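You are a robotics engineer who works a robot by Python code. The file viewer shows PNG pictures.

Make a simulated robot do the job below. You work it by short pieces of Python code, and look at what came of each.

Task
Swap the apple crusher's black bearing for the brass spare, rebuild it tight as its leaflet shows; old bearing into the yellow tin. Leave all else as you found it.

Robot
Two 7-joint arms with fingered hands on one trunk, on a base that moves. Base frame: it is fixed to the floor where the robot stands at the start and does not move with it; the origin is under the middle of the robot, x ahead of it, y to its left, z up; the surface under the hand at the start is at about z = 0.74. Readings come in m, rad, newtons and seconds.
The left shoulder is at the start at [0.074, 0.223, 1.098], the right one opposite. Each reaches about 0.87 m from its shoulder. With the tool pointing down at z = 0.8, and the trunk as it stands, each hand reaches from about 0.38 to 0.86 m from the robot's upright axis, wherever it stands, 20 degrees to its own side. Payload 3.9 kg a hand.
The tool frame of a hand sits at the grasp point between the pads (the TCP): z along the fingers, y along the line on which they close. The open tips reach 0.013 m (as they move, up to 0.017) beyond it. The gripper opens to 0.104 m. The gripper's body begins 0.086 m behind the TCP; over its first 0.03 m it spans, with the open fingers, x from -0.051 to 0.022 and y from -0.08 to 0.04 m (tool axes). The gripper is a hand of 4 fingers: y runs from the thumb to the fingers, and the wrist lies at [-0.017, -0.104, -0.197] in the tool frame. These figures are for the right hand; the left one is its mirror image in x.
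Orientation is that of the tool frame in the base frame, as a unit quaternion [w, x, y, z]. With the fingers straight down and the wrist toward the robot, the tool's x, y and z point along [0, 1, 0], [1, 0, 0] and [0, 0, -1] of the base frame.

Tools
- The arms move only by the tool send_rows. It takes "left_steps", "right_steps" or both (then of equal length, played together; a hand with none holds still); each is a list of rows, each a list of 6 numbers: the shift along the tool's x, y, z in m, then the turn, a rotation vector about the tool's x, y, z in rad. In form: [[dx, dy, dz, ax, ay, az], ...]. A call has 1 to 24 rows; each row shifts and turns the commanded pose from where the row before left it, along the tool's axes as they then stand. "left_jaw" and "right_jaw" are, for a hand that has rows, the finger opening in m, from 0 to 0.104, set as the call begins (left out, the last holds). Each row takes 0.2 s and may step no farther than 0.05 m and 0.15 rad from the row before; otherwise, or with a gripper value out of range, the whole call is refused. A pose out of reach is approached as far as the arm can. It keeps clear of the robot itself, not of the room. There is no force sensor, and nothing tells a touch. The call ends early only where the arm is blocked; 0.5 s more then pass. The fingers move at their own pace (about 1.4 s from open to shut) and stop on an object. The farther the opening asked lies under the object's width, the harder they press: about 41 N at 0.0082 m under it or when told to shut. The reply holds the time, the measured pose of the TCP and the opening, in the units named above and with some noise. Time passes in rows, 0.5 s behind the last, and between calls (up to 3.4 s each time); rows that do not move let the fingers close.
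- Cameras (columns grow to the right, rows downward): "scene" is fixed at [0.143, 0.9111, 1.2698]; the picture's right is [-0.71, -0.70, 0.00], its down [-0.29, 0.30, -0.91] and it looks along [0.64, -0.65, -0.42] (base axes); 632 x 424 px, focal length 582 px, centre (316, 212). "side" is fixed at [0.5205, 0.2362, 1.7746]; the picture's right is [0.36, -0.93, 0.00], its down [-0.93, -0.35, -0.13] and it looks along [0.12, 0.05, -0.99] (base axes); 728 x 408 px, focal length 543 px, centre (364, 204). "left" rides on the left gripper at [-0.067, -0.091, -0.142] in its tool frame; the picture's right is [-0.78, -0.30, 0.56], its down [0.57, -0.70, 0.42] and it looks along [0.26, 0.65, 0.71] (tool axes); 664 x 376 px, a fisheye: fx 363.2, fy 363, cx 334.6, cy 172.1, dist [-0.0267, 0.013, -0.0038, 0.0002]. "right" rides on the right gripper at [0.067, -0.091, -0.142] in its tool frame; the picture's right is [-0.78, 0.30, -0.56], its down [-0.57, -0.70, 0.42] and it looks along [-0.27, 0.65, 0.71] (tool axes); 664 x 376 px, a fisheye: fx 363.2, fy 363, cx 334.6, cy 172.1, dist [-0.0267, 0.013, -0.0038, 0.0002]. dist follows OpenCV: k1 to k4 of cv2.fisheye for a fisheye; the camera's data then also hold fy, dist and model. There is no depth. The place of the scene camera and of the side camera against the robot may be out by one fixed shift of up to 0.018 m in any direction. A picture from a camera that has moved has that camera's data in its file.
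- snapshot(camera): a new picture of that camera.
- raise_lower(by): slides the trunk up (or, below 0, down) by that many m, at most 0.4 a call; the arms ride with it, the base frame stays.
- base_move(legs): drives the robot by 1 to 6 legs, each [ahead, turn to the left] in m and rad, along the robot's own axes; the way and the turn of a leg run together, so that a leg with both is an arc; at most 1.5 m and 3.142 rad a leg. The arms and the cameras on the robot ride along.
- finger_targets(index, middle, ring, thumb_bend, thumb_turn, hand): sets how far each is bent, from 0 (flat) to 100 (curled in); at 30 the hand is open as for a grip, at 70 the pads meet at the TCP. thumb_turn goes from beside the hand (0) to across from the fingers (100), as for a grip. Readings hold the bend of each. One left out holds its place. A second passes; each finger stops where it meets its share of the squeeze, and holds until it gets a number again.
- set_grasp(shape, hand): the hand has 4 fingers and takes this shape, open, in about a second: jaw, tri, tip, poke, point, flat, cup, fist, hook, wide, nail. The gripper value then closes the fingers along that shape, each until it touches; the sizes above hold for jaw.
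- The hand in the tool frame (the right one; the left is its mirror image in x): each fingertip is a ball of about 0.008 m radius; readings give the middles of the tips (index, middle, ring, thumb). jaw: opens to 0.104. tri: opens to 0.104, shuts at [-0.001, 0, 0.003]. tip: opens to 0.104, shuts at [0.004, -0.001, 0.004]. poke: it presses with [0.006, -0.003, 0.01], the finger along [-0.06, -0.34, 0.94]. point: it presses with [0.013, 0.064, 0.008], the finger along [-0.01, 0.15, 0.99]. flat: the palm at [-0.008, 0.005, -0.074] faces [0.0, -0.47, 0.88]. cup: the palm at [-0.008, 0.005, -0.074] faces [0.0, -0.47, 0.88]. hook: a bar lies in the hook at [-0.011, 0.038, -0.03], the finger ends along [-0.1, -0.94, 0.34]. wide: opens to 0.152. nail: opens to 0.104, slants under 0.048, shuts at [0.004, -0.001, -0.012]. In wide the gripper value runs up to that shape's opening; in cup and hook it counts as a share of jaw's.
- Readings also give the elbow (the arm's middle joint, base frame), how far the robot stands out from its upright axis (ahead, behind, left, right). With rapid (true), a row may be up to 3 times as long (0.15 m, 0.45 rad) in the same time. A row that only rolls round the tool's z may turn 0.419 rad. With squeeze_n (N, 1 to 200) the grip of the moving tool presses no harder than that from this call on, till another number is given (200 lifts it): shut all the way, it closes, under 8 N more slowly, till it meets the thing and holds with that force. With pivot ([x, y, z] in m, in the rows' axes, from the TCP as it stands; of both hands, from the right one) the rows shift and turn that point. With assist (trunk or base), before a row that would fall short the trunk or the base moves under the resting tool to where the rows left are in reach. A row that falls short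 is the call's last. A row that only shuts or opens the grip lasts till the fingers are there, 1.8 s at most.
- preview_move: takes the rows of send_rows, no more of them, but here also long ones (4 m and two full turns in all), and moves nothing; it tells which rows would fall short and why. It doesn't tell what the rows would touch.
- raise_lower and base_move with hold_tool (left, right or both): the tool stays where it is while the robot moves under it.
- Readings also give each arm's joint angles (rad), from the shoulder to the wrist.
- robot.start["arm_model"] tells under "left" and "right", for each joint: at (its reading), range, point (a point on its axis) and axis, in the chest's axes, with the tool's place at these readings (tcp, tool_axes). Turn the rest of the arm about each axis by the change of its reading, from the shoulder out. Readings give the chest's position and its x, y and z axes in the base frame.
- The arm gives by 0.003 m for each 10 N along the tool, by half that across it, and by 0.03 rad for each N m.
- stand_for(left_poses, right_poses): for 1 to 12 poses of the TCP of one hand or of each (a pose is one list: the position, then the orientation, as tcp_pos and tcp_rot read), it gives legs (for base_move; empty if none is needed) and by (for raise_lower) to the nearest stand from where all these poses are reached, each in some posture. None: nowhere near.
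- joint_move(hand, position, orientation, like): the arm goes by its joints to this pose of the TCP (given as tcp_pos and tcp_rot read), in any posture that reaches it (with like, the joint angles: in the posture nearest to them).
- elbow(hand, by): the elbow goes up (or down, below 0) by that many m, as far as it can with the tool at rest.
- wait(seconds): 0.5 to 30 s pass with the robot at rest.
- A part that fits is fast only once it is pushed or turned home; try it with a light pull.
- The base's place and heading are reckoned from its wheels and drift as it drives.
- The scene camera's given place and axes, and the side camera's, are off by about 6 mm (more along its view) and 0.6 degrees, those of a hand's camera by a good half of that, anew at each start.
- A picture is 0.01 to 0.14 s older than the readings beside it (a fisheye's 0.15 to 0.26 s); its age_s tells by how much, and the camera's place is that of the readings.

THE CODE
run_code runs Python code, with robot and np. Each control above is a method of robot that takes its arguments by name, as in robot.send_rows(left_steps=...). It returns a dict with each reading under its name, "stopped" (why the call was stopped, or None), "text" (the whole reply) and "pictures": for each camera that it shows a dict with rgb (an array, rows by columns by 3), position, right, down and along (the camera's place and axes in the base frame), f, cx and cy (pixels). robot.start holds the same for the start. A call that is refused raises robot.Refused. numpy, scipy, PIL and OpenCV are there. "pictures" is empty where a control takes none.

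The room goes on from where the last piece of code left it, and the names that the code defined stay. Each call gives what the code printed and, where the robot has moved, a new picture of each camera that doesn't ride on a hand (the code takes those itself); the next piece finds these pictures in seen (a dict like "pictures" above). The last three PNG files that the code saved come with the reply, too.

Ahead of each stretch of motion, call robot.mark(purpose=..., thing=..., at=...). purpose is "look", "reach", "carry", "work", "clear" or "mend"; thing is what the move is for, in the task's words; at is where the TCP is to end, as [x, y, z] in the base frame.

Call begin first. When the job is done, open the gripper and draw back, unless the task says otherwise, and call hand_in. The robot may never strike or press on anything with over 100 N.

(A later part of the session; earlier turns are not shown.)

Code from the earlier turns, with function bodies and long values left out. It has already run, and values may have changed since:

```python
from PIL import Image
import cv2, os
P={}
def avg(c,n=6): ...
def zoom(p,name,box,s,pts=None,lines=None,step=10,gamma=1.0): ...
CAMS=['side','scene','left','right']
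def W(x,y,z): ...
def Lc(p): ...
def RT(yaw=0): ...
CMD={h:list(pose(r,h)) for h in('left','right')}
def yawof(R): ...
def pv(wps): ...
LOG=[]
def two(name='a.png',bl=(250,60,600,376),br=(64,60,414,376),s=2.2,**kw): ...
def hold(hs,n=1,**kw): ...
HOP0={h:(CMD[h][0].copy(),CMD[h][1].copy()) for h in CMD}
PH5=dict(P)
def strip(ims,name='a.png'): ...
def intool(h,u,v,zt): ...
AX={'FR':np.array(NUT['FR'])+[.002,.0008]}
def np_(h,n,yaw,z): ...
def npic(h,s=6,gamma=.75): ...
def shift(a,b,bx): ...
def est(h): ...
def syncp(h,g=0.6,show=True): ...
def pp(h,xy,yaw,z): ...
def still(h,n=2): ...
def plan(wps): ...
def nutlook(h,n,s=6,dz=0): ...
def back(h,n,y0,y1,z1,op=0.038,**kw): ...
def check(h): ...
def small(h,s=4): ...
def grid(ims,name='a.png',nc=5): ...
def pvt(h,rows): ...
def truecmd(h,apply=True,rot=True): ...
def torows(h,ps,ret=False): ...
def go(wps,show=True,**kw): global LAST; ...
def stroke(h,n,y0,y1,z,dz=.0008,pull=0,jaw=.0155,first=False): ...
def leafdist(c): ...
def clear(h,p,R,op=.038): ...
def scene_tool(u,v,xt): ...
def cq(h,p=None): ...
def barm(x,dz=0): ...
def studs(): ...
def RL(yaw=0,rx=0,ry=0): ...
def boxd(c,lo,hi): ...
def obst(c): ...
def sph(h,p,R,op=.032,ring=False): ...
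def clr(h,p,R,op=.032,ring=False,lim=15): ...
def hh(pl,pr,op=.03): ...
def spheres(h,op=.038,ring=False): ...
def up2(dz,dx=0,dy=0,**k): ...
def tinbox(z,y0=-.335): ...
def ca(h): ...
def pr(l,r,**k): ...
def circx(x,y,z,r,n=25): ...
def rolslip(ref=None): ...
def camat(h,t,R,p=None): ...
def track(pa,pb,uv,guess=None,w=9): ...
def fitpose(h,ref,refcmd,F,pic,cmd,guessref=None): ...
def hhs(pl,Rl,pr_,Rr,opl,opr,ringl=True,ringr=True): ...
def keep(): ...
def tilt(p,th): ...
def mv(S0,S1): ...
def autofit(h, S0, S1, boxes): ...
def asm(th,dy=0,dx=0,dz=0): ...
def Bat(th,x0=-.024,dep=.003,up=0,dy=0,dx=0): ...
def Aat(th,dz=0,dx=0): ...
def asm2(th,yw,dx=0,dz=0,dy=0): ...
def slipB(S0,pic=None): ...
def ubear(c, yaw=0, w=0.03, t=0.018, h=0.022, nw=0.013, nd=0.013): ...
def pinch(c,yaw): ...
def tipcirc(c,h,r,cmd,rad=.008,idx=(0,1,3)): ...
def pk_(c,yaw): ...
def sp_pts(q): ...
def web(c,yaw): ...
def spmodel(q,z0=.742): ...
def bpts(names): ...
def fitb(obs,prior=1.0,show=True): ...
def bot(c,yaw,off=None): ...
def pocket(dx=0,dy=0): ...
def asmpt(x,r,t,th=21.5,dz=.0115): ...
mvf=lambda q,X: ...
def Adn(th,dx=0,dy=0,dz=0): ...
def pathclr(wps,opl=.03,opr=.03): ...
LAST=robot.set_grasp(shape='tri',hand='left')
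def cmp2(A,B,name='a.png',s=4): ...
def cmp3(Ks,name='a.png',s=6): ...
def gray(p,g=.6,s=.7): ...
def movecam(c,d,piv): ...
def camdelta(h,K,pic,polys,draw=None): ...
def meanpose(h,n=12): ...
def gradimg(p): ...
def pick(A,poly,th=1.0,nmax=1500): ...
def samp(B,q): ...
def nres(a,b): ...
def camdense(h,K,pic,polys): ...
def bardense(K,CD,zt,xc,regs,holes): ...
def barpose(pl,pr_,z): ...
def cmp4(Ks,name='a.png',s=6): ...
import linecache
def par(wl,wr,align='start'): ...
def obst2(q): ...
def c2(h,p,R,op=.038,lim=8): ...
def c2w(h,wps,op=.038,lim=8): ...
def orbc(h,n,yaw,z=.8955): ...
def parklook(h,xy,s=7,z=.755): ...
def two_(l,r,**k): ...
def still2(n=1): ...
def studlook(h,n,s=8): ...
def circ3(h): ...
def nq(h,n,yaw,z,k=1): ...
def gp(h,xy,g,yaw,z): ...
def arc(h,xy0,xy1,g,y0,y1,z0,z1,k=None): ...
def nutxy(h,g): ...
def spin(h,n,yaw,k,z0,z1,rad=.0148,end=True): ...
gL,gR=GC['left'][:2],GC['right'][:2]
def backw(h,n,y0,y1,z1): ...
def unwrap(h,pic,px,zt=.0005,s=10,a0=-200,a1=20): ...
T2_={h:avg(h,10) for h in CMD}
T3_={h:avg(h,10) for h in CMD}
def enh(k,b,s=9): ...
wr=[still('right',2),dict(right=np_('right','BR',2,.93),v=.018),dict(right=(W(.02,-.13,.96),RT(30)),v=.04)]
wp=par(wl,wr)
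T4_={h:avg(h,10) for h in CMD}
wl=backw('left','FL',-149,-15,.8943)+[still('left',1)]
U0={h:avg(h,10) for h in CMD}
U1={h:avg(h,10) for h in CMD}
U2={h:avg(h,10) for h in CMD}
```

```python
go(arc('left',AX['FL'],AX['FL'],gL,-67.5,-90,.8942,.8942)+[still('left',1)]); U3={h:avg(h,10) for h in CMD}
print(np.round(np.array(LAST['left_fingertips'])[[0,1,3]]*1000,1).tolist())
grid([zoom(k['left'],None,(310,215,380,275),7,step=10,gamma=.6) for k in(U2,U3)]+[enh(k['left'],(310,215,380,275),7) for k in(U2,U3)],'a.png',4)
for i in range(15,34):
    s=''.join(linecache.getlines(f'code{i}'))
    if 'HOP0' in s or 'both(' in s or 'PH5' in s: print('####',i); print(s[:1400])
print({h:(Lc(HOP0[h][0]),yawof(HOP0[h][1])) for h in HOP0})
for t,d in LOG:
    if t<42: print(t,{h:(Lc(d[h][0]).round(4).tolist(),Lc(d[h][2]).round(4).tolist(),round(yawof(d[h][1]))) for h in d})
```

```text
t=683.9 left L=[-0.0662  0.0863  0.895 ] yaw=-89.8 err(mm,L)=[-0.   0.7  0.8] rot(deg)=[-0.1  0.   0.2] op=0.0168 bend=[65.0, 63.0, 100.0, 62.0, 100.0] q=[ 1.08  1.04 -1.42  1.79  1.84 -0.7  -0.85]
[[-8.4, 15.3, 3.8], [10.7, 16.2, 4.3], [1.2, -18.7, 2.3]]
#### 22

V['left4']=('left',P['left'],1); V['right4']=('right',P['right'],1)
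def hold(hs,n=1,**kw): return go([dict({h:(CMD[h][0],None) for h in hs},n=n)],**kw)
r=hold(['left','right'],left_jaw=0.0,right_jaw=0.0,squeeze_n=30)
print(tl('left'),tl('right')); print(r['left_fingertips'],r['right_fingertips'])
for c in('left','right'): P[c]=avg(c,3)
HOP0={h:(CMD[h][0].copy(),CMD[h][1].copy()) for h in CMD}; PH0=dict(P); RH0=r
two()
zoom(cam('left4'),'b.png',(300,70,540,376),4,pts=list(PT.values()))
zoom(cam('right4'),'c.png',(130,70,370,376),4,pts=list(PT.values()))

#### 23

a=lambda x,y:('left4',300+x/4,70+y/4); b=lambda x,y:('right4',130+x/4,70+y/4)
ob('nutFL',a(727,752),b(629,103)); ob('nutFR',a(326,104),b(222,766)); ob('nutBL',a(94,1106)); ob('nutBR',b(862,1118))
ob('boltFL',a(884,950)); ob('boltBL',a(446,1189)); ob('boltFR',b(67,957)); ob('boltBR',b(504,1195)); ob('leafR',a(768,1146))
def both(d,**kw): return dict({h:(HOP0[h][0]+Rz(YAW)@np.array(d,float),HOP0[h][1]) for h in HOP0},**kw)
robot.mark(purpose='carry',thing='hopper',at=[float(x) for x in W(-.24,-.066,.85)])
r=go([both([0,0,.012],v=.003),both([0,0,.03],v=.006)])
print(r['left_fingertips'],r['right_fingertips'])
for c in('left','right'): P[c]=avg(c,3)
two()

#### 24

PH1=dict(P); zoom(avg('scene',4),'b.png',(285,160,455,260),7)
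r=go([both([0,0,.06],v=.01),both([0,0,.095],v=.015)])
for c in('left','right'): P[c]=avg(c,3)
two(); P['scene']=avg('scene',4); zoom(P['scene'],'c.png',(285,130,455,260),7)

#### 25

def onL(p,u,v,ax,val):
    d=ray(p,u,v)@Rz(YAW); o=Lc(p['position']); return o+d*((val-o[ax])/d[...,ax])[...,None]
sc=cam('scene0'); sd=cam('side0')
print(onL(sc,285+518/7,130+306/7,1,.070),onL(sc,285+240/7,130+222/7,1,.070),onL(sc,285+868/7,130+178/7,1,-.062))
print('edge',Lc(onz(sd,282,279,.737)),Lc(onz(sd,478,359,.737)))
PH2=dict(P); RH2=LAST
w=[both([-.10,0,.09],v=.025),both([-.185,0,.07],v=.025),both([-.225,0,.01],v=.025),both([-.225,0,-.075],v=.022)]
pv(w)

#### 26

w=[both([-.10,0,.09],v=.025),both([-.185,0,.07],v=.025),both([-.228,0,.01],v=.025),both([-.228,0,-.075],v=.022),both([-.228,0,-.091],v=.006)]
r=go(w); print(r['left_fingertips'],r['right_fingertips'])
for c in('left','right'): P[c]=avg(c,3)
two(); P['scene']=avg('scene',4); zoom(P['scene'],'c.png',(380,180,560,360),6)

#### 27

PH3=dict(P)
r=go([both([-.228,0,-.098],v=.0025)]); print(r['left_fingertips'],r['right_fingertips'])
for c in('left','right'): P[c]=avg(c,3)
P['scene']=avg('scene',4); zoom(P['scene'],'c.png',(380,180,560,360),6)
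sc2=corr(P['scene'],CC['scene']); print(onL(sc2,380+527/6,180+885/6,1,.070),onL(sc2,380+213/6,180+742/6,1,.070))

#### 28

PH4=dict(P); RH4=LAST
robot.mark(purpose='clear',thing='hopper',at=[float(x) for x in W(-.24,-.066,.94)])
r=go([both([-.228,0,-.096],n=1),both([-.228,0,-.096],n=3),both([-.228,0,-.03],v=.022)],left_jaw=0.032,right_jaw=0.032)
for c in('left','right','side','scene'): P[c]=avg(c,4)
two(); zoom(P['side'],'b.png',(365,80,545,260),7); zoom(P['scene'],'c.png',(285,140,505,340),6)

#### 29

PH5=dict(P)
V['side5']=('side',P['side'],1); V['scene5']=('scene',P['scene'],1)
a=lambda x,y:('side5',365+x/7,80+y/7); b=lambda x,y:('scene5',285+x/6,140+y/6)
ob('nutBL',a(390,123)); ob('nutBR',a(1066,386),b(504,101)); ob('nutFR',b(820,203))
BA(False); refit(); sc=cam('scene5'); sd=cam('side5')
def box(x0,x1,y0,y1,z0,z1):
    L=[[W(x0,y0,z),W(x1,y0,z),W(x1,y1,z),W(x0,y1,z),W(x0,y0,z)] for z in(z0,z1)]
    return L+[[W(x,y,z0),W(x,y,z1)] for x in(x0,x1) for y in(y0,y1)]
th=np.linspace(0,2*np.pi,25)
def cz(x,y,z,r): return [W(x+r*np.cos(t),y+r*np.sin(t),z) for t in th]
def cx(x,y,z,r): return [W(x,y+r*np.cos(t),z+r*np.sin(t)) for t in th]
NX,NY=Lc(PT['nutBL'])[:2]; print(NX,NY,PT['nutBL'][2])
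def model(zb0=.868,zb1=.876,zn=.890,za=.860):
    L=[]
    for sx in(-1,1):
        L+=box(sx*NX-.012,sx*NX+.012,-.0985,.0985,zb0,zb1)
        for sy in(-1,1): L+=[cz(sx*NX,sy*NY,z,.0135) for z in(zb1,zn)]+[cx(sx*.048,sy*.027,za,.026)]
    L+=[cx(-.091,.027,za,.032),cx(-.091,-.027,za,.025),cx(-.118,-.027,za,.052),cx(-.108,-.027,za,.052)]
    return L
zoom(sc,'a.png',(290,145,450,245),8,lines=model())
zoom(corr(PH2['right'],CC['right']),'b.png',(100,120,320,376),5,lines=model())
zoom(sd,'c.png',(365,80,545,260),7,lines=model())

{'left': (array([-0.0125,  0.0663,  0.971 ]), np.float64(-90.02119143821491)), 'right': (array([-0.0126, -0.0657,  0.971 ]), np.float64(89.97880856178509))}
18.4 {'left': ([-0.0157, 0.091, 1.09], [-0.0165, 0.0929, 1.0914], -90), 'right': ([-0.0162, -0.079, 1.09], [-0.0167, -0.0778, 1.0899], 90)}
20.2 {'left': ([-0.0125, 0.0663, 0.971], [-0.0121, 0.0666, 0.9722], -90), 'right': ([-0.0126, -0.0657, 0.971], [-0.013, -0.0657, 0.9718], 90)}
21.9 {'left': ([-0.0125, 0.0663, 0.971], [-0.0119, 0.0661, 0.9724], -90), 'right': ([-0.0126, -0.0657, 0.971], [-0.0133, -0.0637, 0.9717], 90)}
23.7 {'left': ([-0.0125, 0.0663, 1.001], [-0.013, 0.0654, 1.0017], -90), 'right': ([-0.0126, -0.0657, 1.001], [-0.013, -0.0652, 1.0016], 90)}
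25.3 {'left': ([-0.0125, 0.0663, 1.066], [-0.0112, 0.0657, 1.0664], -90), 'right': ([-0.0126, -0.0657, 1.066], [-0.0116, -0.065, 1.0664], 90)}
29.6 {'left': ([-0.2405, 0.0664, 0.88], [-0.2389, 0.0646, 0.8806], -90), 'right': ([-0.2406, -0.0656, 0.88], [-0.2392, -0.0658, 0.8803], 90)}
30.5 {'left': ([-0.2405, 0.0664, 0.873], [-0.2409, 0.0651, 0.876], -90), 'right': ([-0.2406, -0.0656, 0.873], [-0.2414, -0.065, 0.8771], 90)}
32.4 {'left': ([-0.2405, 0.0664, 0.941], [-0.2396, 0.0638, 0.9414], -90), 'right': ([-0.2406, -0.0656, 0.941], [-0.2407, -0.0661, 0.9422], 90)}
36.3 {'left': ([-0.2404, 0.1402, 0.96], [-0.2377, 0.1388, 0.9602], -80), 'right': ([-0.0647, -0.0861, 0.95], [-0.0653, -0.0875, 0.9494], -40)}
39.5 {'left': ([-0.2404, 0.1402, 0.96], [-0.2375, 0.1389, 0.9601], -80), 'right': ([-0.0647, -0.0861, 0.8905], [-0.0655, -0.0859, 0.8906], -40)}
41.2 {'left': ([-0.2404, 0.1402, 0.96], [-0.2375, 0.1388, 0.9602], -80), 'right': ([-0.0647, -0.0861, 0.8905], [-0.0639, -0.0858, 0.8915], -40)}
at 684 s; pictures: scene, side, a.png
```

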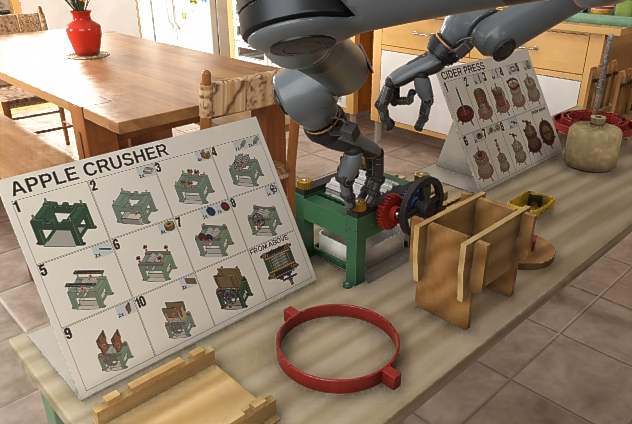

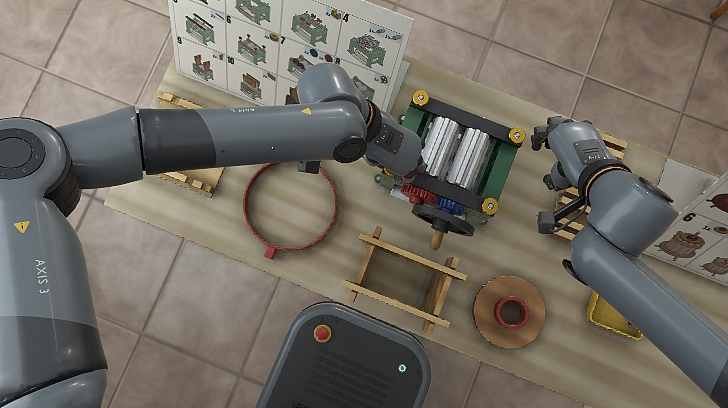

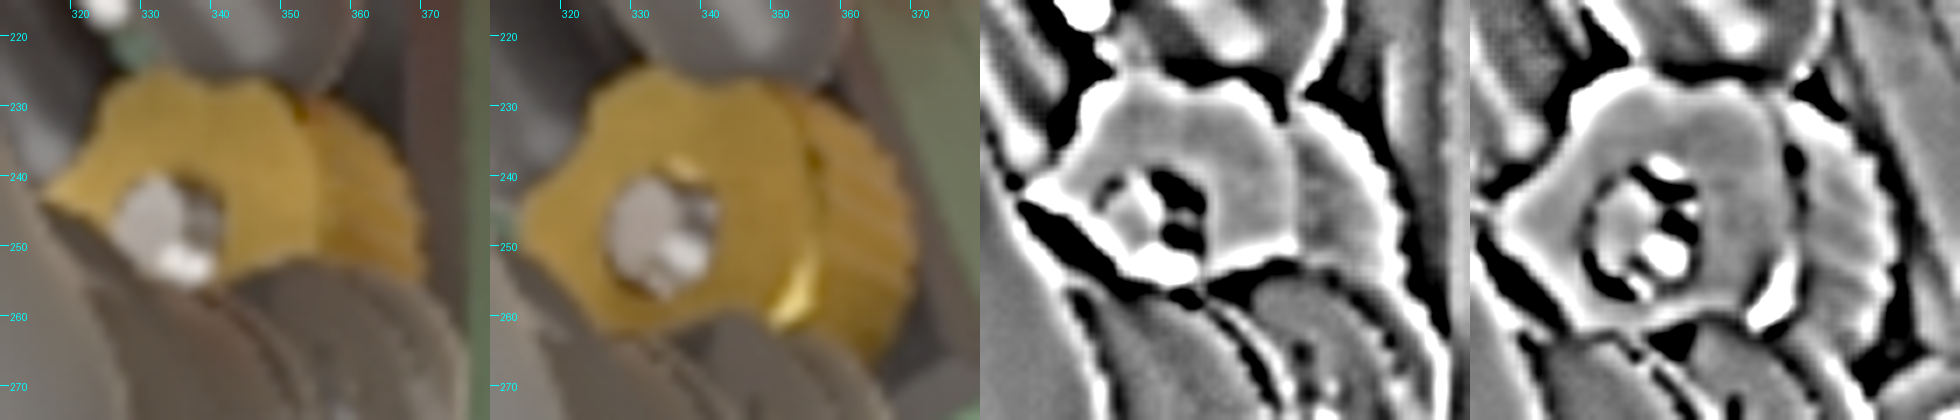

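```python
U3={h:avg(h,14) for h in CMD}
go(arc('left',AX['FL'],AX['FL'],gL,-90,-97.5,.8942,.8942)+[still('left',1)]); U4={h:avg(h,14) for h in CMD}
print(np.round(np.array(LAST['left_fingertips'])[[0,1,3]]*1000,1).tolist())
grid([zoom(k['left'],None,(320,220,380,275),8,step=10,gamma=.6) for k in(U3,U4)]+[enh(k['left'],(320,220,380,275),8) for k in(U3,U4)],'a.png',4)
grid([zoom(k['right'],None,(15,25,75,85),8,step=10,gamma=.6) for k in(U0,U3,U4)],'b.png',4)
```

```text
t=684.6 left L=[-0.0658  0.0868  0.895 ] yaw=-97.0 err(mm,L)=[0.3 0.8 0.8] rot(deg)=[-0.1 -0.1  0.5] op=0.0172 bend=[65.0, 64.0, 100.0, 62.0, 100.0] q=[ 1.07  1.01 -1.38  1.73  1.92 -0.81 -1.02]
[[-8.4, 15.3, 3.8], [11.0, 15.5, 4.7], [-0.5, -16.3, 2.1]]
at 685 s; pictures: scene, side, a.png, b.png
```

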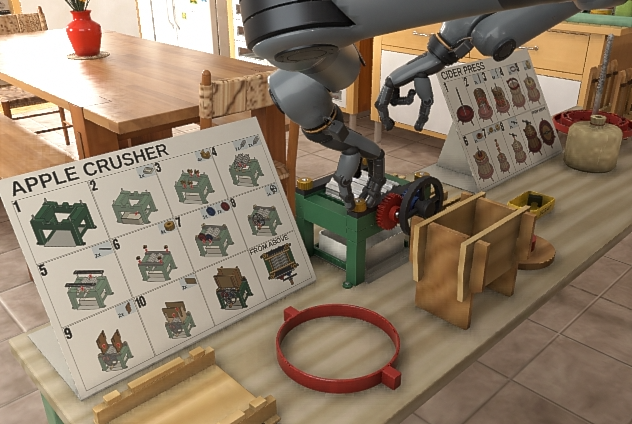

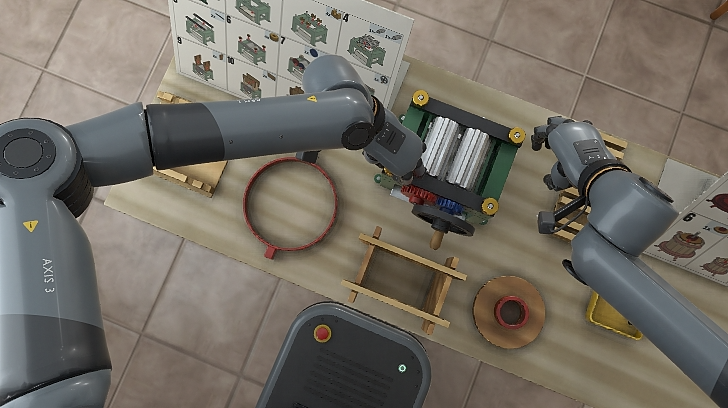

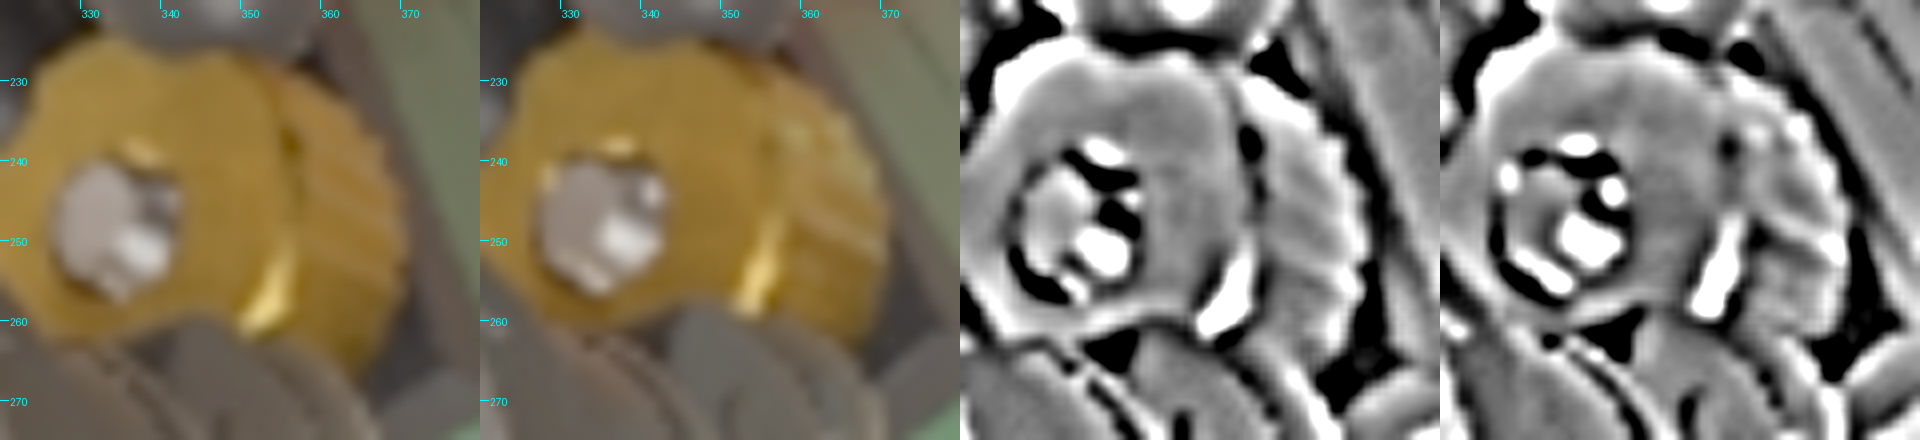

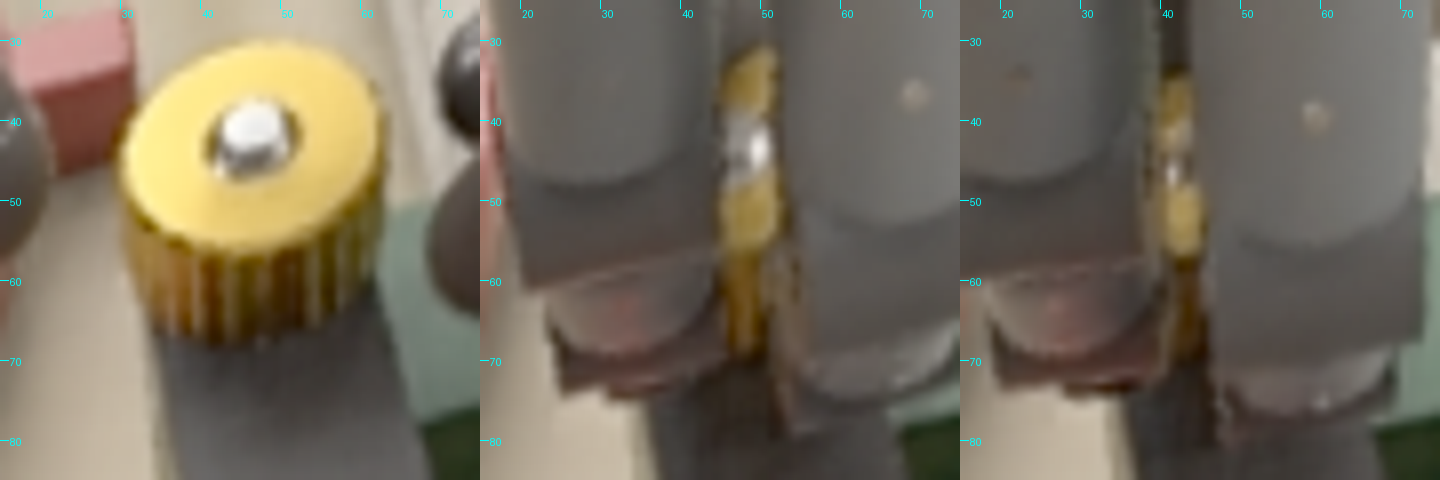

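```python
robot.mark(purpose='clear',thing='front left nut',at=W(-.11,.12,.965).tolist())
wl=[still('left',2),dict(left=np_('left','FL',-96,.928),v=.017),dict(left=(W(-.15,.125,.965),RT(-90)),v=.04),still('left',1)]
wr=[dict(right=(W(-.12,-.135,.965),RT(85)),v=.04)]
wp=par(wl,wr,'end'); print(pathclr(wp,.038,.038),hhs(*wp[-1]['left'],*wp[-1]['right'],.104,.104)); pv(wp)
go(wp,left_jaw=.038); truecmd('left'); truecmd('right')
for c in CAMS: P[c]=avg(c,12)
NT=keep()
bxs=[(292,170,318,196),(356,148,382,174),(344,192,370,218),(409,162,435,188)]
grid([zoom(K['scene'],None,b,15,step=5,gamma=.8) for K in (PH5,P) for b in bxs],'a.png',4)
for b in [(297,175,313,190),(361,153,377,168),(349,197,366,213),(414,169,430,177)]:
    try: print(b,shift(PH5['scene'],P['scene'],b))
    except Exception as e: print(b,'fail')
for b in [(340,215,370,290),(412,240,440,300),(470,270,520,325)]: print('ref',b,shift(PH5['scene'],P['scene'],b))
two('b.png',(200,0,664,376),(0,0,464,376),2,gamma=.8)
```

```text
[145, 132, 116, 102, 111, 122, 136, 135] (96, array([ 0.032,  0.073, -0.004,  0.009]), array([ 0.009,  0.073, -0.004,  0.009]))
8 every row is in reach
left fingertips at the last pose, as now bent (base frame): [[0.605, 0.302, 0.961], [0.624, 0.301, 0.961], [0.643, 0.321, 1.03], [0.613, 0.334, 0.963]]
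right fingertips at the last pose, as now bent (base frame): [[0.632, 0.084, 0.961], [0.652, 0.082, 0.961], [0.667, 0.046, 1.019], [0.635, 0.03, 0.962]]
t=687.9 left L=[-0.1495  0.1255  0.9638] yaw=-90.0 err(mm,L)=[ 0.5  0.5 -1.2] rot(deg)=[-0.1  0.  -0. ] op=0.0383 bend=[56.0, 56.0, 95.0, 55.0, 100.0] q=[ 1.1   1.42 -1.41  2.24  1.84 -0.68 -0.75]
t=687.9 right L=[-0.1199 -0.1362  0.9645] yaw=85.4 err(mm,L)=[ 0.1 -1.2 -0.5] rot(deg)=[ 0.2 -0.1  0.4] op=0.0373 bend=[55.0, 55.0, 95.0, 56.0, 100.0] q=[ 1.33  1.33 -1.62  2.14  1.92 -0.59 -0.72]
truecmd left [-0.4 -0.4  0.4] [0.   0.02 0.01]
truecmd right [-0.2 -0.1  0.2] [ 0.    0.05 -0.02]
(297, 175, 313, 190) (array([0.1, 0.2]), 0.994)
(361, 153, 377, 168) (array([-3.11, -8.69]), 0.87)
(349, 197, 366, 213) (array([0.09, 0.45]), 0.958)
(414, 169, 430, 177) (array([-0.08, -0.04]), 0.982)
ref (340, 215, 370, 290) (array([-0.02,  0.02]), 0.999)
ref (412, 240, 440, 300) (array([-0.33,  0.22]), 0.995)
Traceback (most recent call last):
  File "code225", line 13, in <module>
    for b in [(340,215,370,290),(412,240,440,300),(470,270,520,325)]: print('ref',b,shift(PH5['scene'],P['scene'],b))
                                                                                    ~~~~~^^^^^^^^^^^^^^^^^^^^^^^^^^^
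  File "code41", line 7, in shift
    c,w=cv2.findTransformECC(A,B,w,cv2.MOTION_TRANSLATION,(3,100,1e-6),None,1)
        ~~~~~~~~~~~~~~~~~~~~^^^^^^^^^^^^^^^^^^^^^^^^^^^^^^^^^^^^^^^^^^^^^^^^^^
cv2.error: OpenCV(4.12.0) /io/opencv/modules/video/src/ecc.cpp:589: error: (-7:Iterations do not converge) The algorithm stopped before its convergence. The correlation is going to be minimized. Images may be uncorrelated or non-overlapped in function 'findTransformECC'
at 688 s; pictures: scene, side, a.png
```

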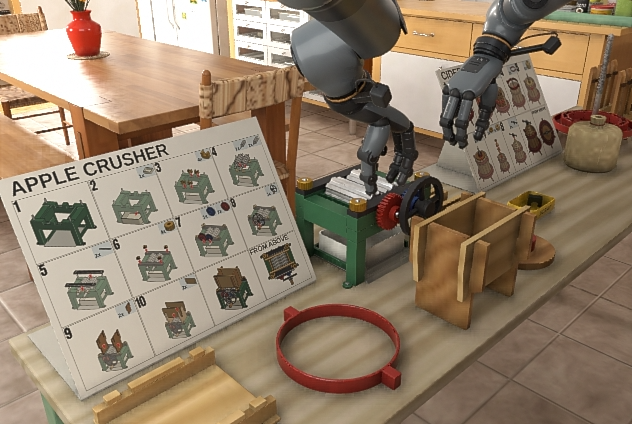

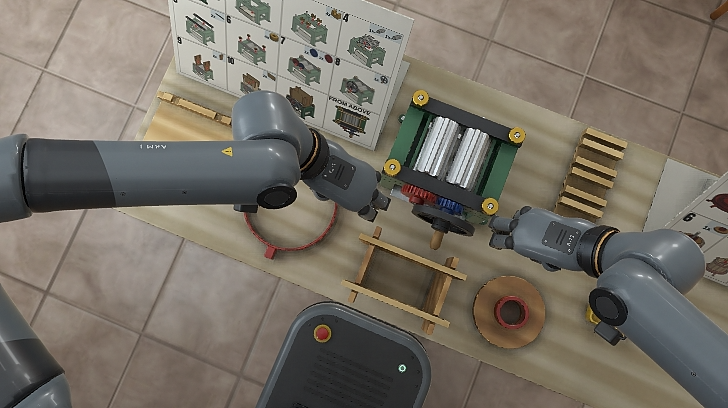

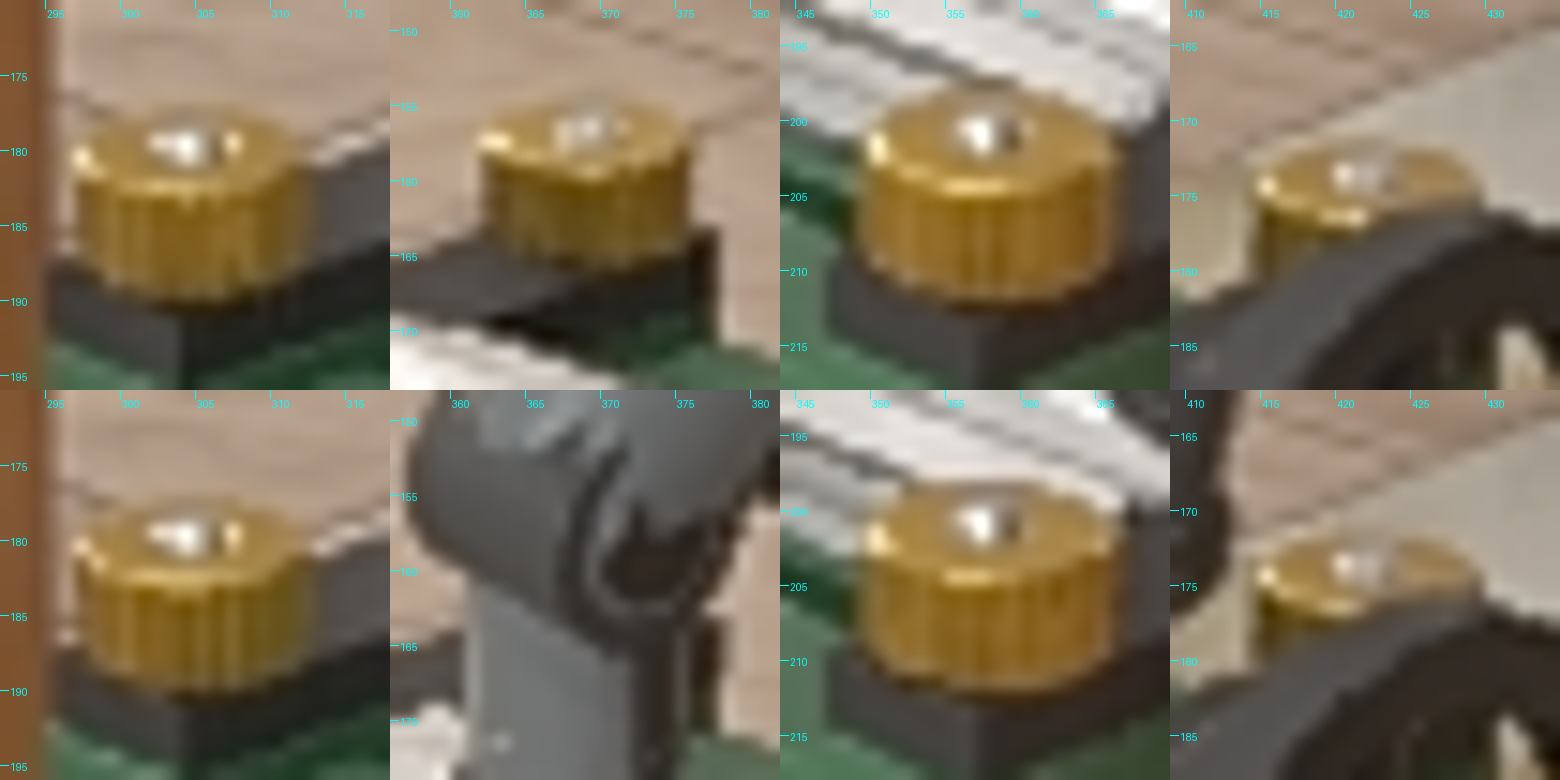

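```python
robot.mark(purpose='reach',thing='hopper',at=W(-.24,-.0656,.876).tolist())
try: LAST=robot.set_grasp(shape='jaw',hand='both')
except robot.Refused as e:
    print(e); LAST=robot.set_grasp(shape='jaw',hand='left'); LAST=robot.set_grasp(shape='jaw',hand='right')
HL,HR=(-.2396,.0648),(-.2404,-.0656)
wp=[two_((W(-.215,.105,.958),RT(-90)),(W(-.21,-.11,.958),RT(90)),n=4),two_((W(*HL,.942),None),(W(*HR,.9415),None),n=3),still2(1)]
go(wp,left_jaw=.032,right_jaw=.032); truecmd('left'); truecmd('right')
for c in CAMS: P[c]=avg(c,10)
HB0=keep()
ims=[]
for k in (PH5,P):
    for h in('left','right'): ims.append(zoom(k[h],None,(0,0,664,376),1.45,step=0))
grid(ims,'a.png',2)
ims=[]
for h in ('left','right'):
    a=gray(PH5[h]); b=gray(P[h]); ims.append(zoom(dict(rgb=np.dstack([a,b,b]).astype(np.uint8)),None,(200,0,664,376) if h=='left' else (0,0,464,376),2,step=0))
strip(ims,'b.png')
```

```text
no such shape or hand
t=692.1 left L=[-0.2393  0.0645  0.9423] yaw=-90.0 err(mm,L)=[ 0.3 -0.3  0.3] rot(deg)=[ 0. -0. -0.] op=0.0288 bend=[57.0, 58.0, 58.0, 60.0, 100.0] q=[ 1.    1.38 -1.52  2.51  1.24 -0.58 -0.23]
t=692.1 right L=[-0.2413 -0.0655  0.9416] yaw=89.9 err(mm,L)=[-0.9  0.1  0.1] rot(deg)=[ 0.  -0.  -0.1] op=0.032 bend=[58.0, 58.0, 58.0, 58.0, 100.0] q=[ 1.24  1.31 -1.76  2.48  1.18 -0.49 -0.11]
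truecmd left [-0.1  0.3 -0.1] [ 0.01 -0.05  0.05]
truecmd right [ 0.2  0.5 -0.2] [ 0.   -0.    0.01]
at 692 s; pictures: scene, side, a.png, b.png
```

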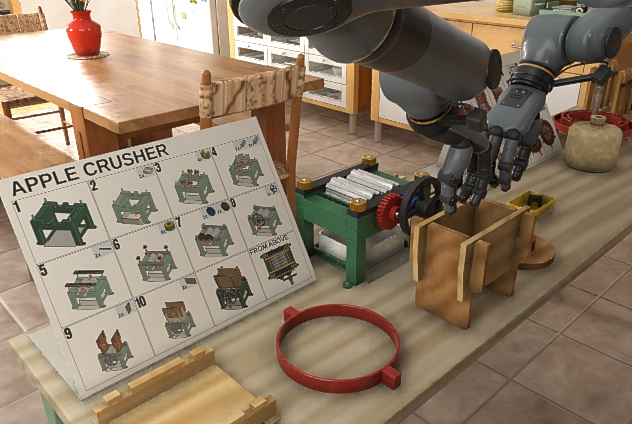

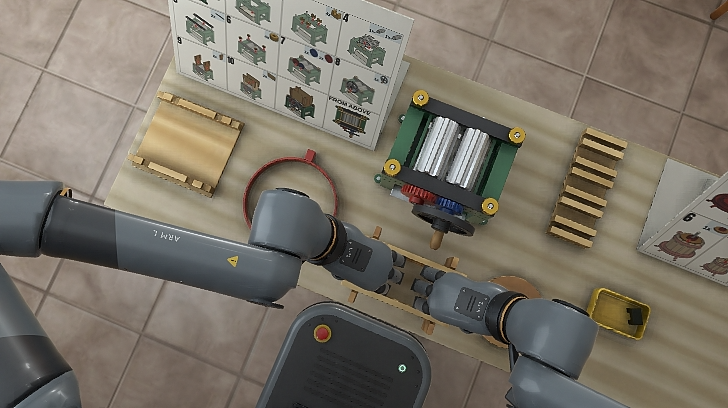

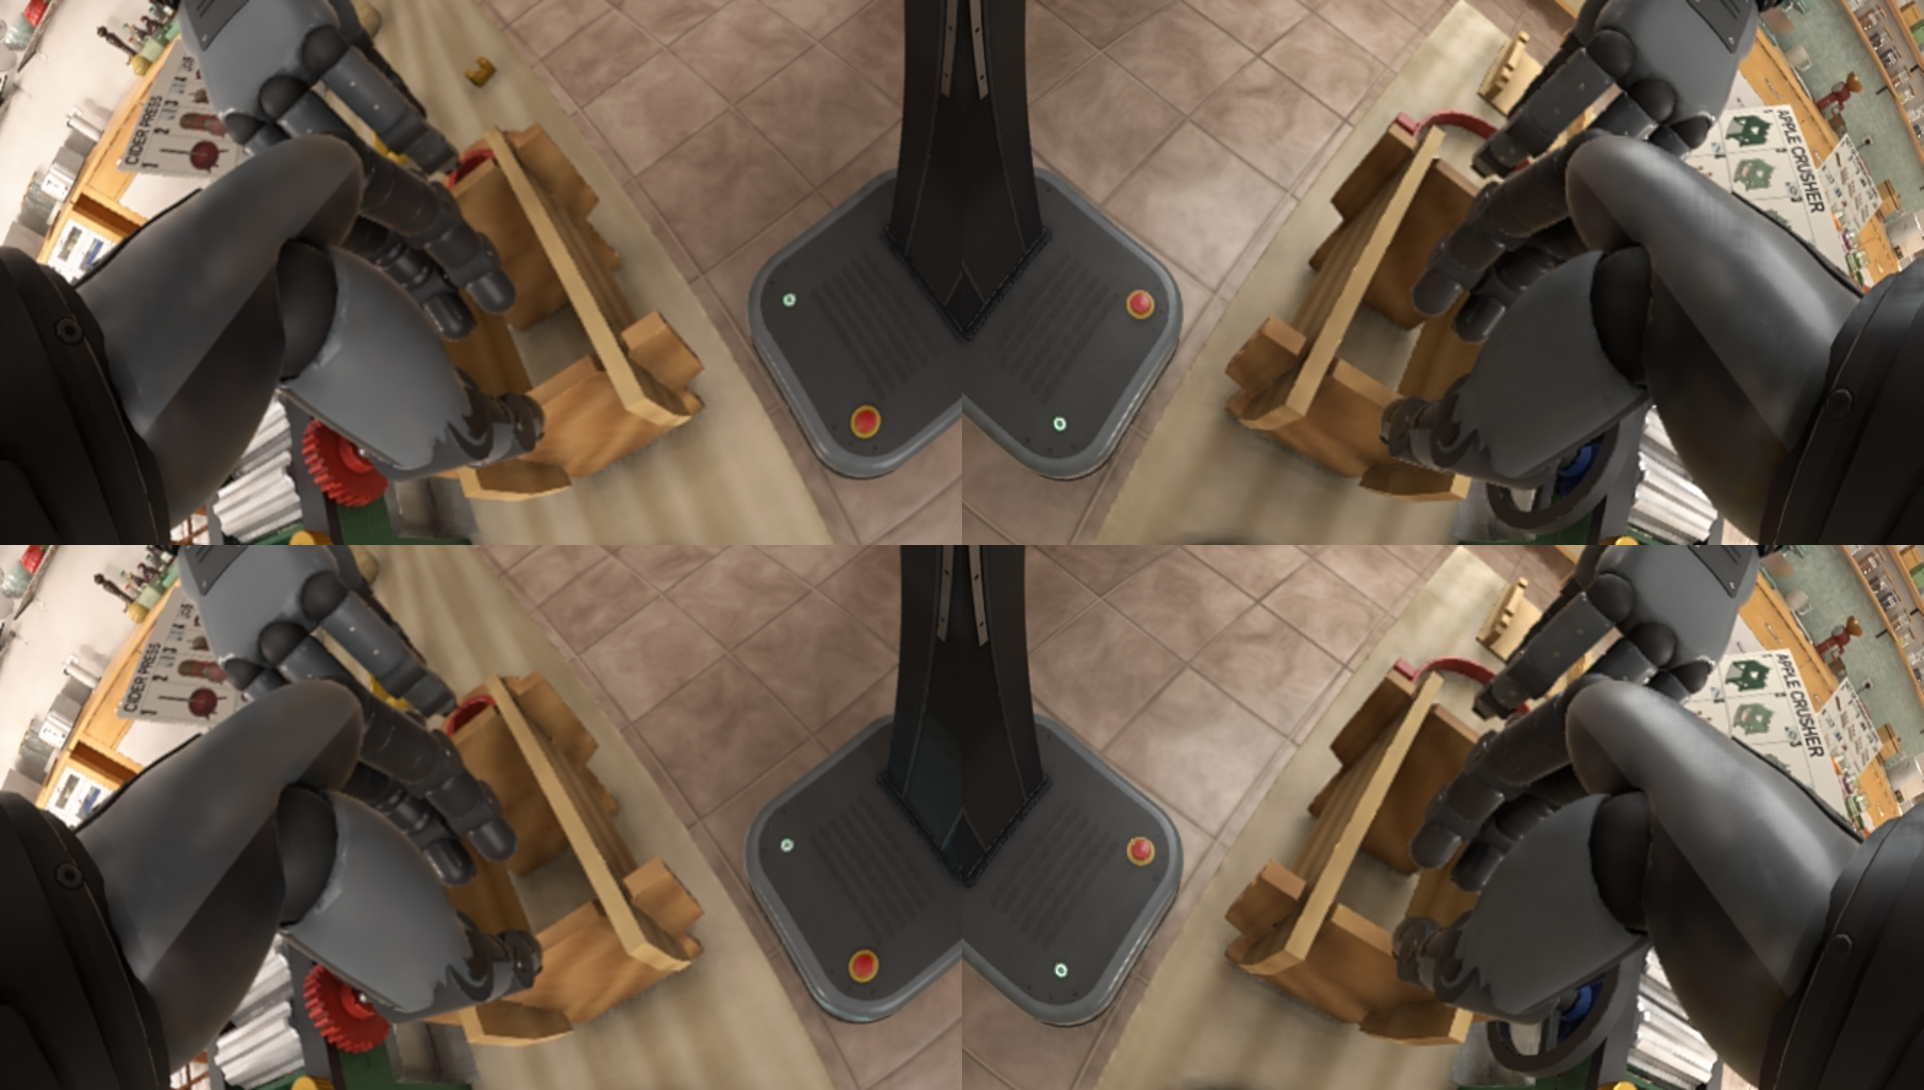

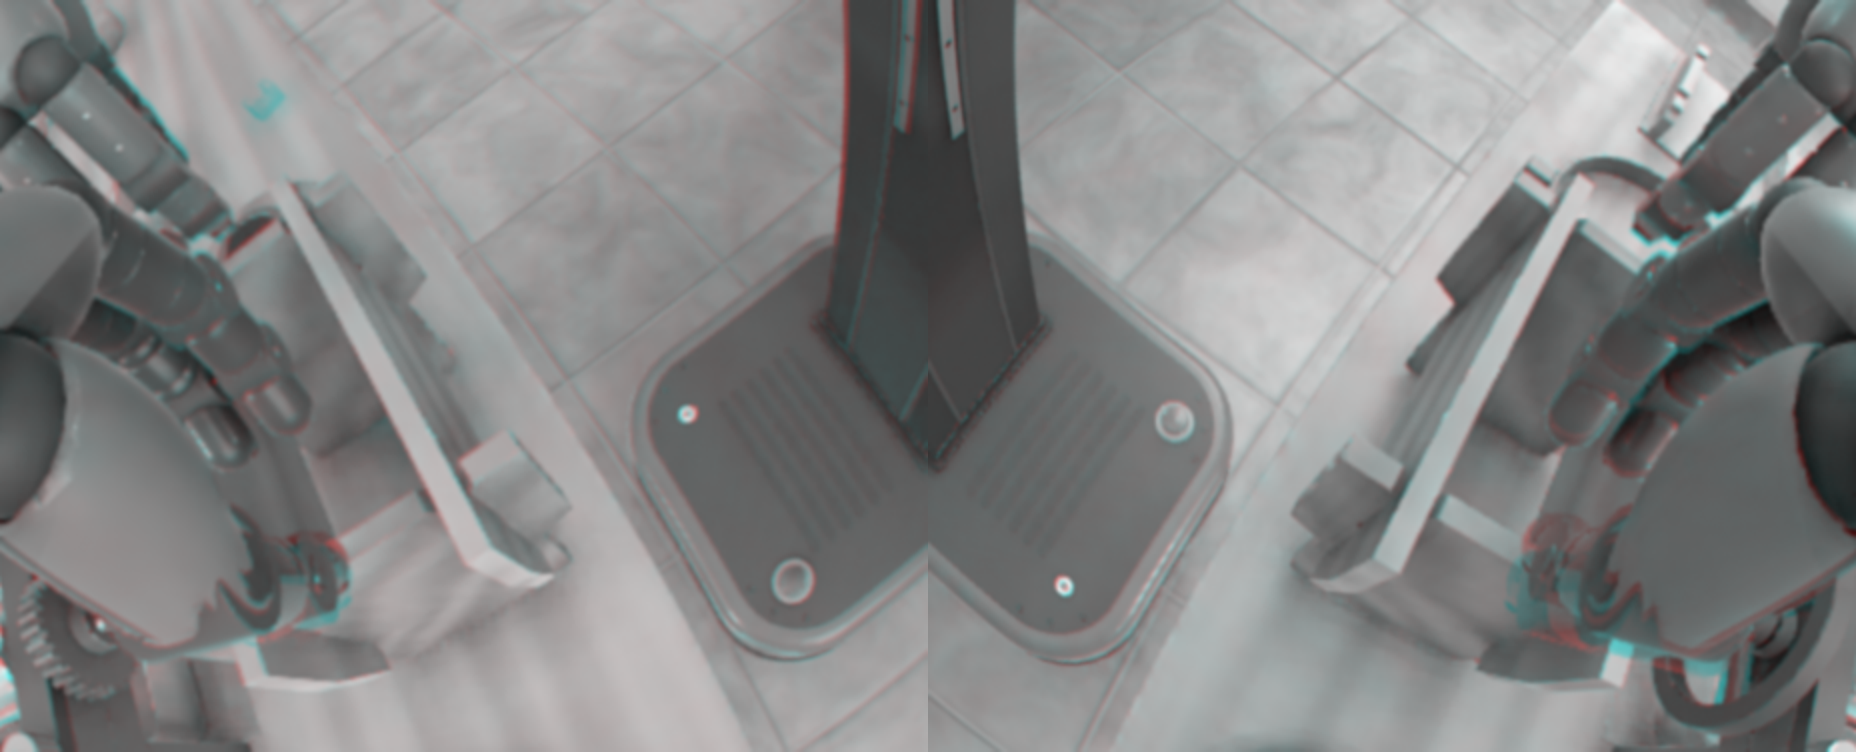

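```python
for c in ['scene','side']: P[c]=avg(c,20)
grid([zoom(K['scene'],None,(285,140,465,300),5,step=20,gamma=.85) for K in (PH5,P)],'a.png',2)
grid([zoom(K['side'],None,(365,80,535,255),5.4,step=20,gamma=.85) for K in (PH5,P)],'b.png',2)
grid([zoom(K['scene'],None,b,15,step=5,gamma=.8) for K in (PH5,P) for b in bxs],'c.png',4)
for b in [(297,175,313,190),(361,153,377,168),(349,203,366,214),(414,169,430,177),(374,192,400,232),(398,176,446,215)]:
    try: print(b,shift(PH5['scene'],P['scene'],b))
    except Exception as e: print(b,'fail')
```

```text
(297, 175, 313, 190) (array([0.05, 0.18]), 0.992)
(361, 153, 377, 168) (array([0.1 , 0.04]), 0.997)
(349, 203, 366, 214) (array([ 0.3 , -0.02]), 0.991)
(414, 169, 430, 177) (array([-0.12,  0.06]), 0.981)
(374, 192, 400, 232) (array([-0.39,  0.14]), 0.939)
(398, 176, 446, 215) (array([-0.5 , -0.05]), 0.96)
at 692 s; pictures: a.png, b.png, c.png
```

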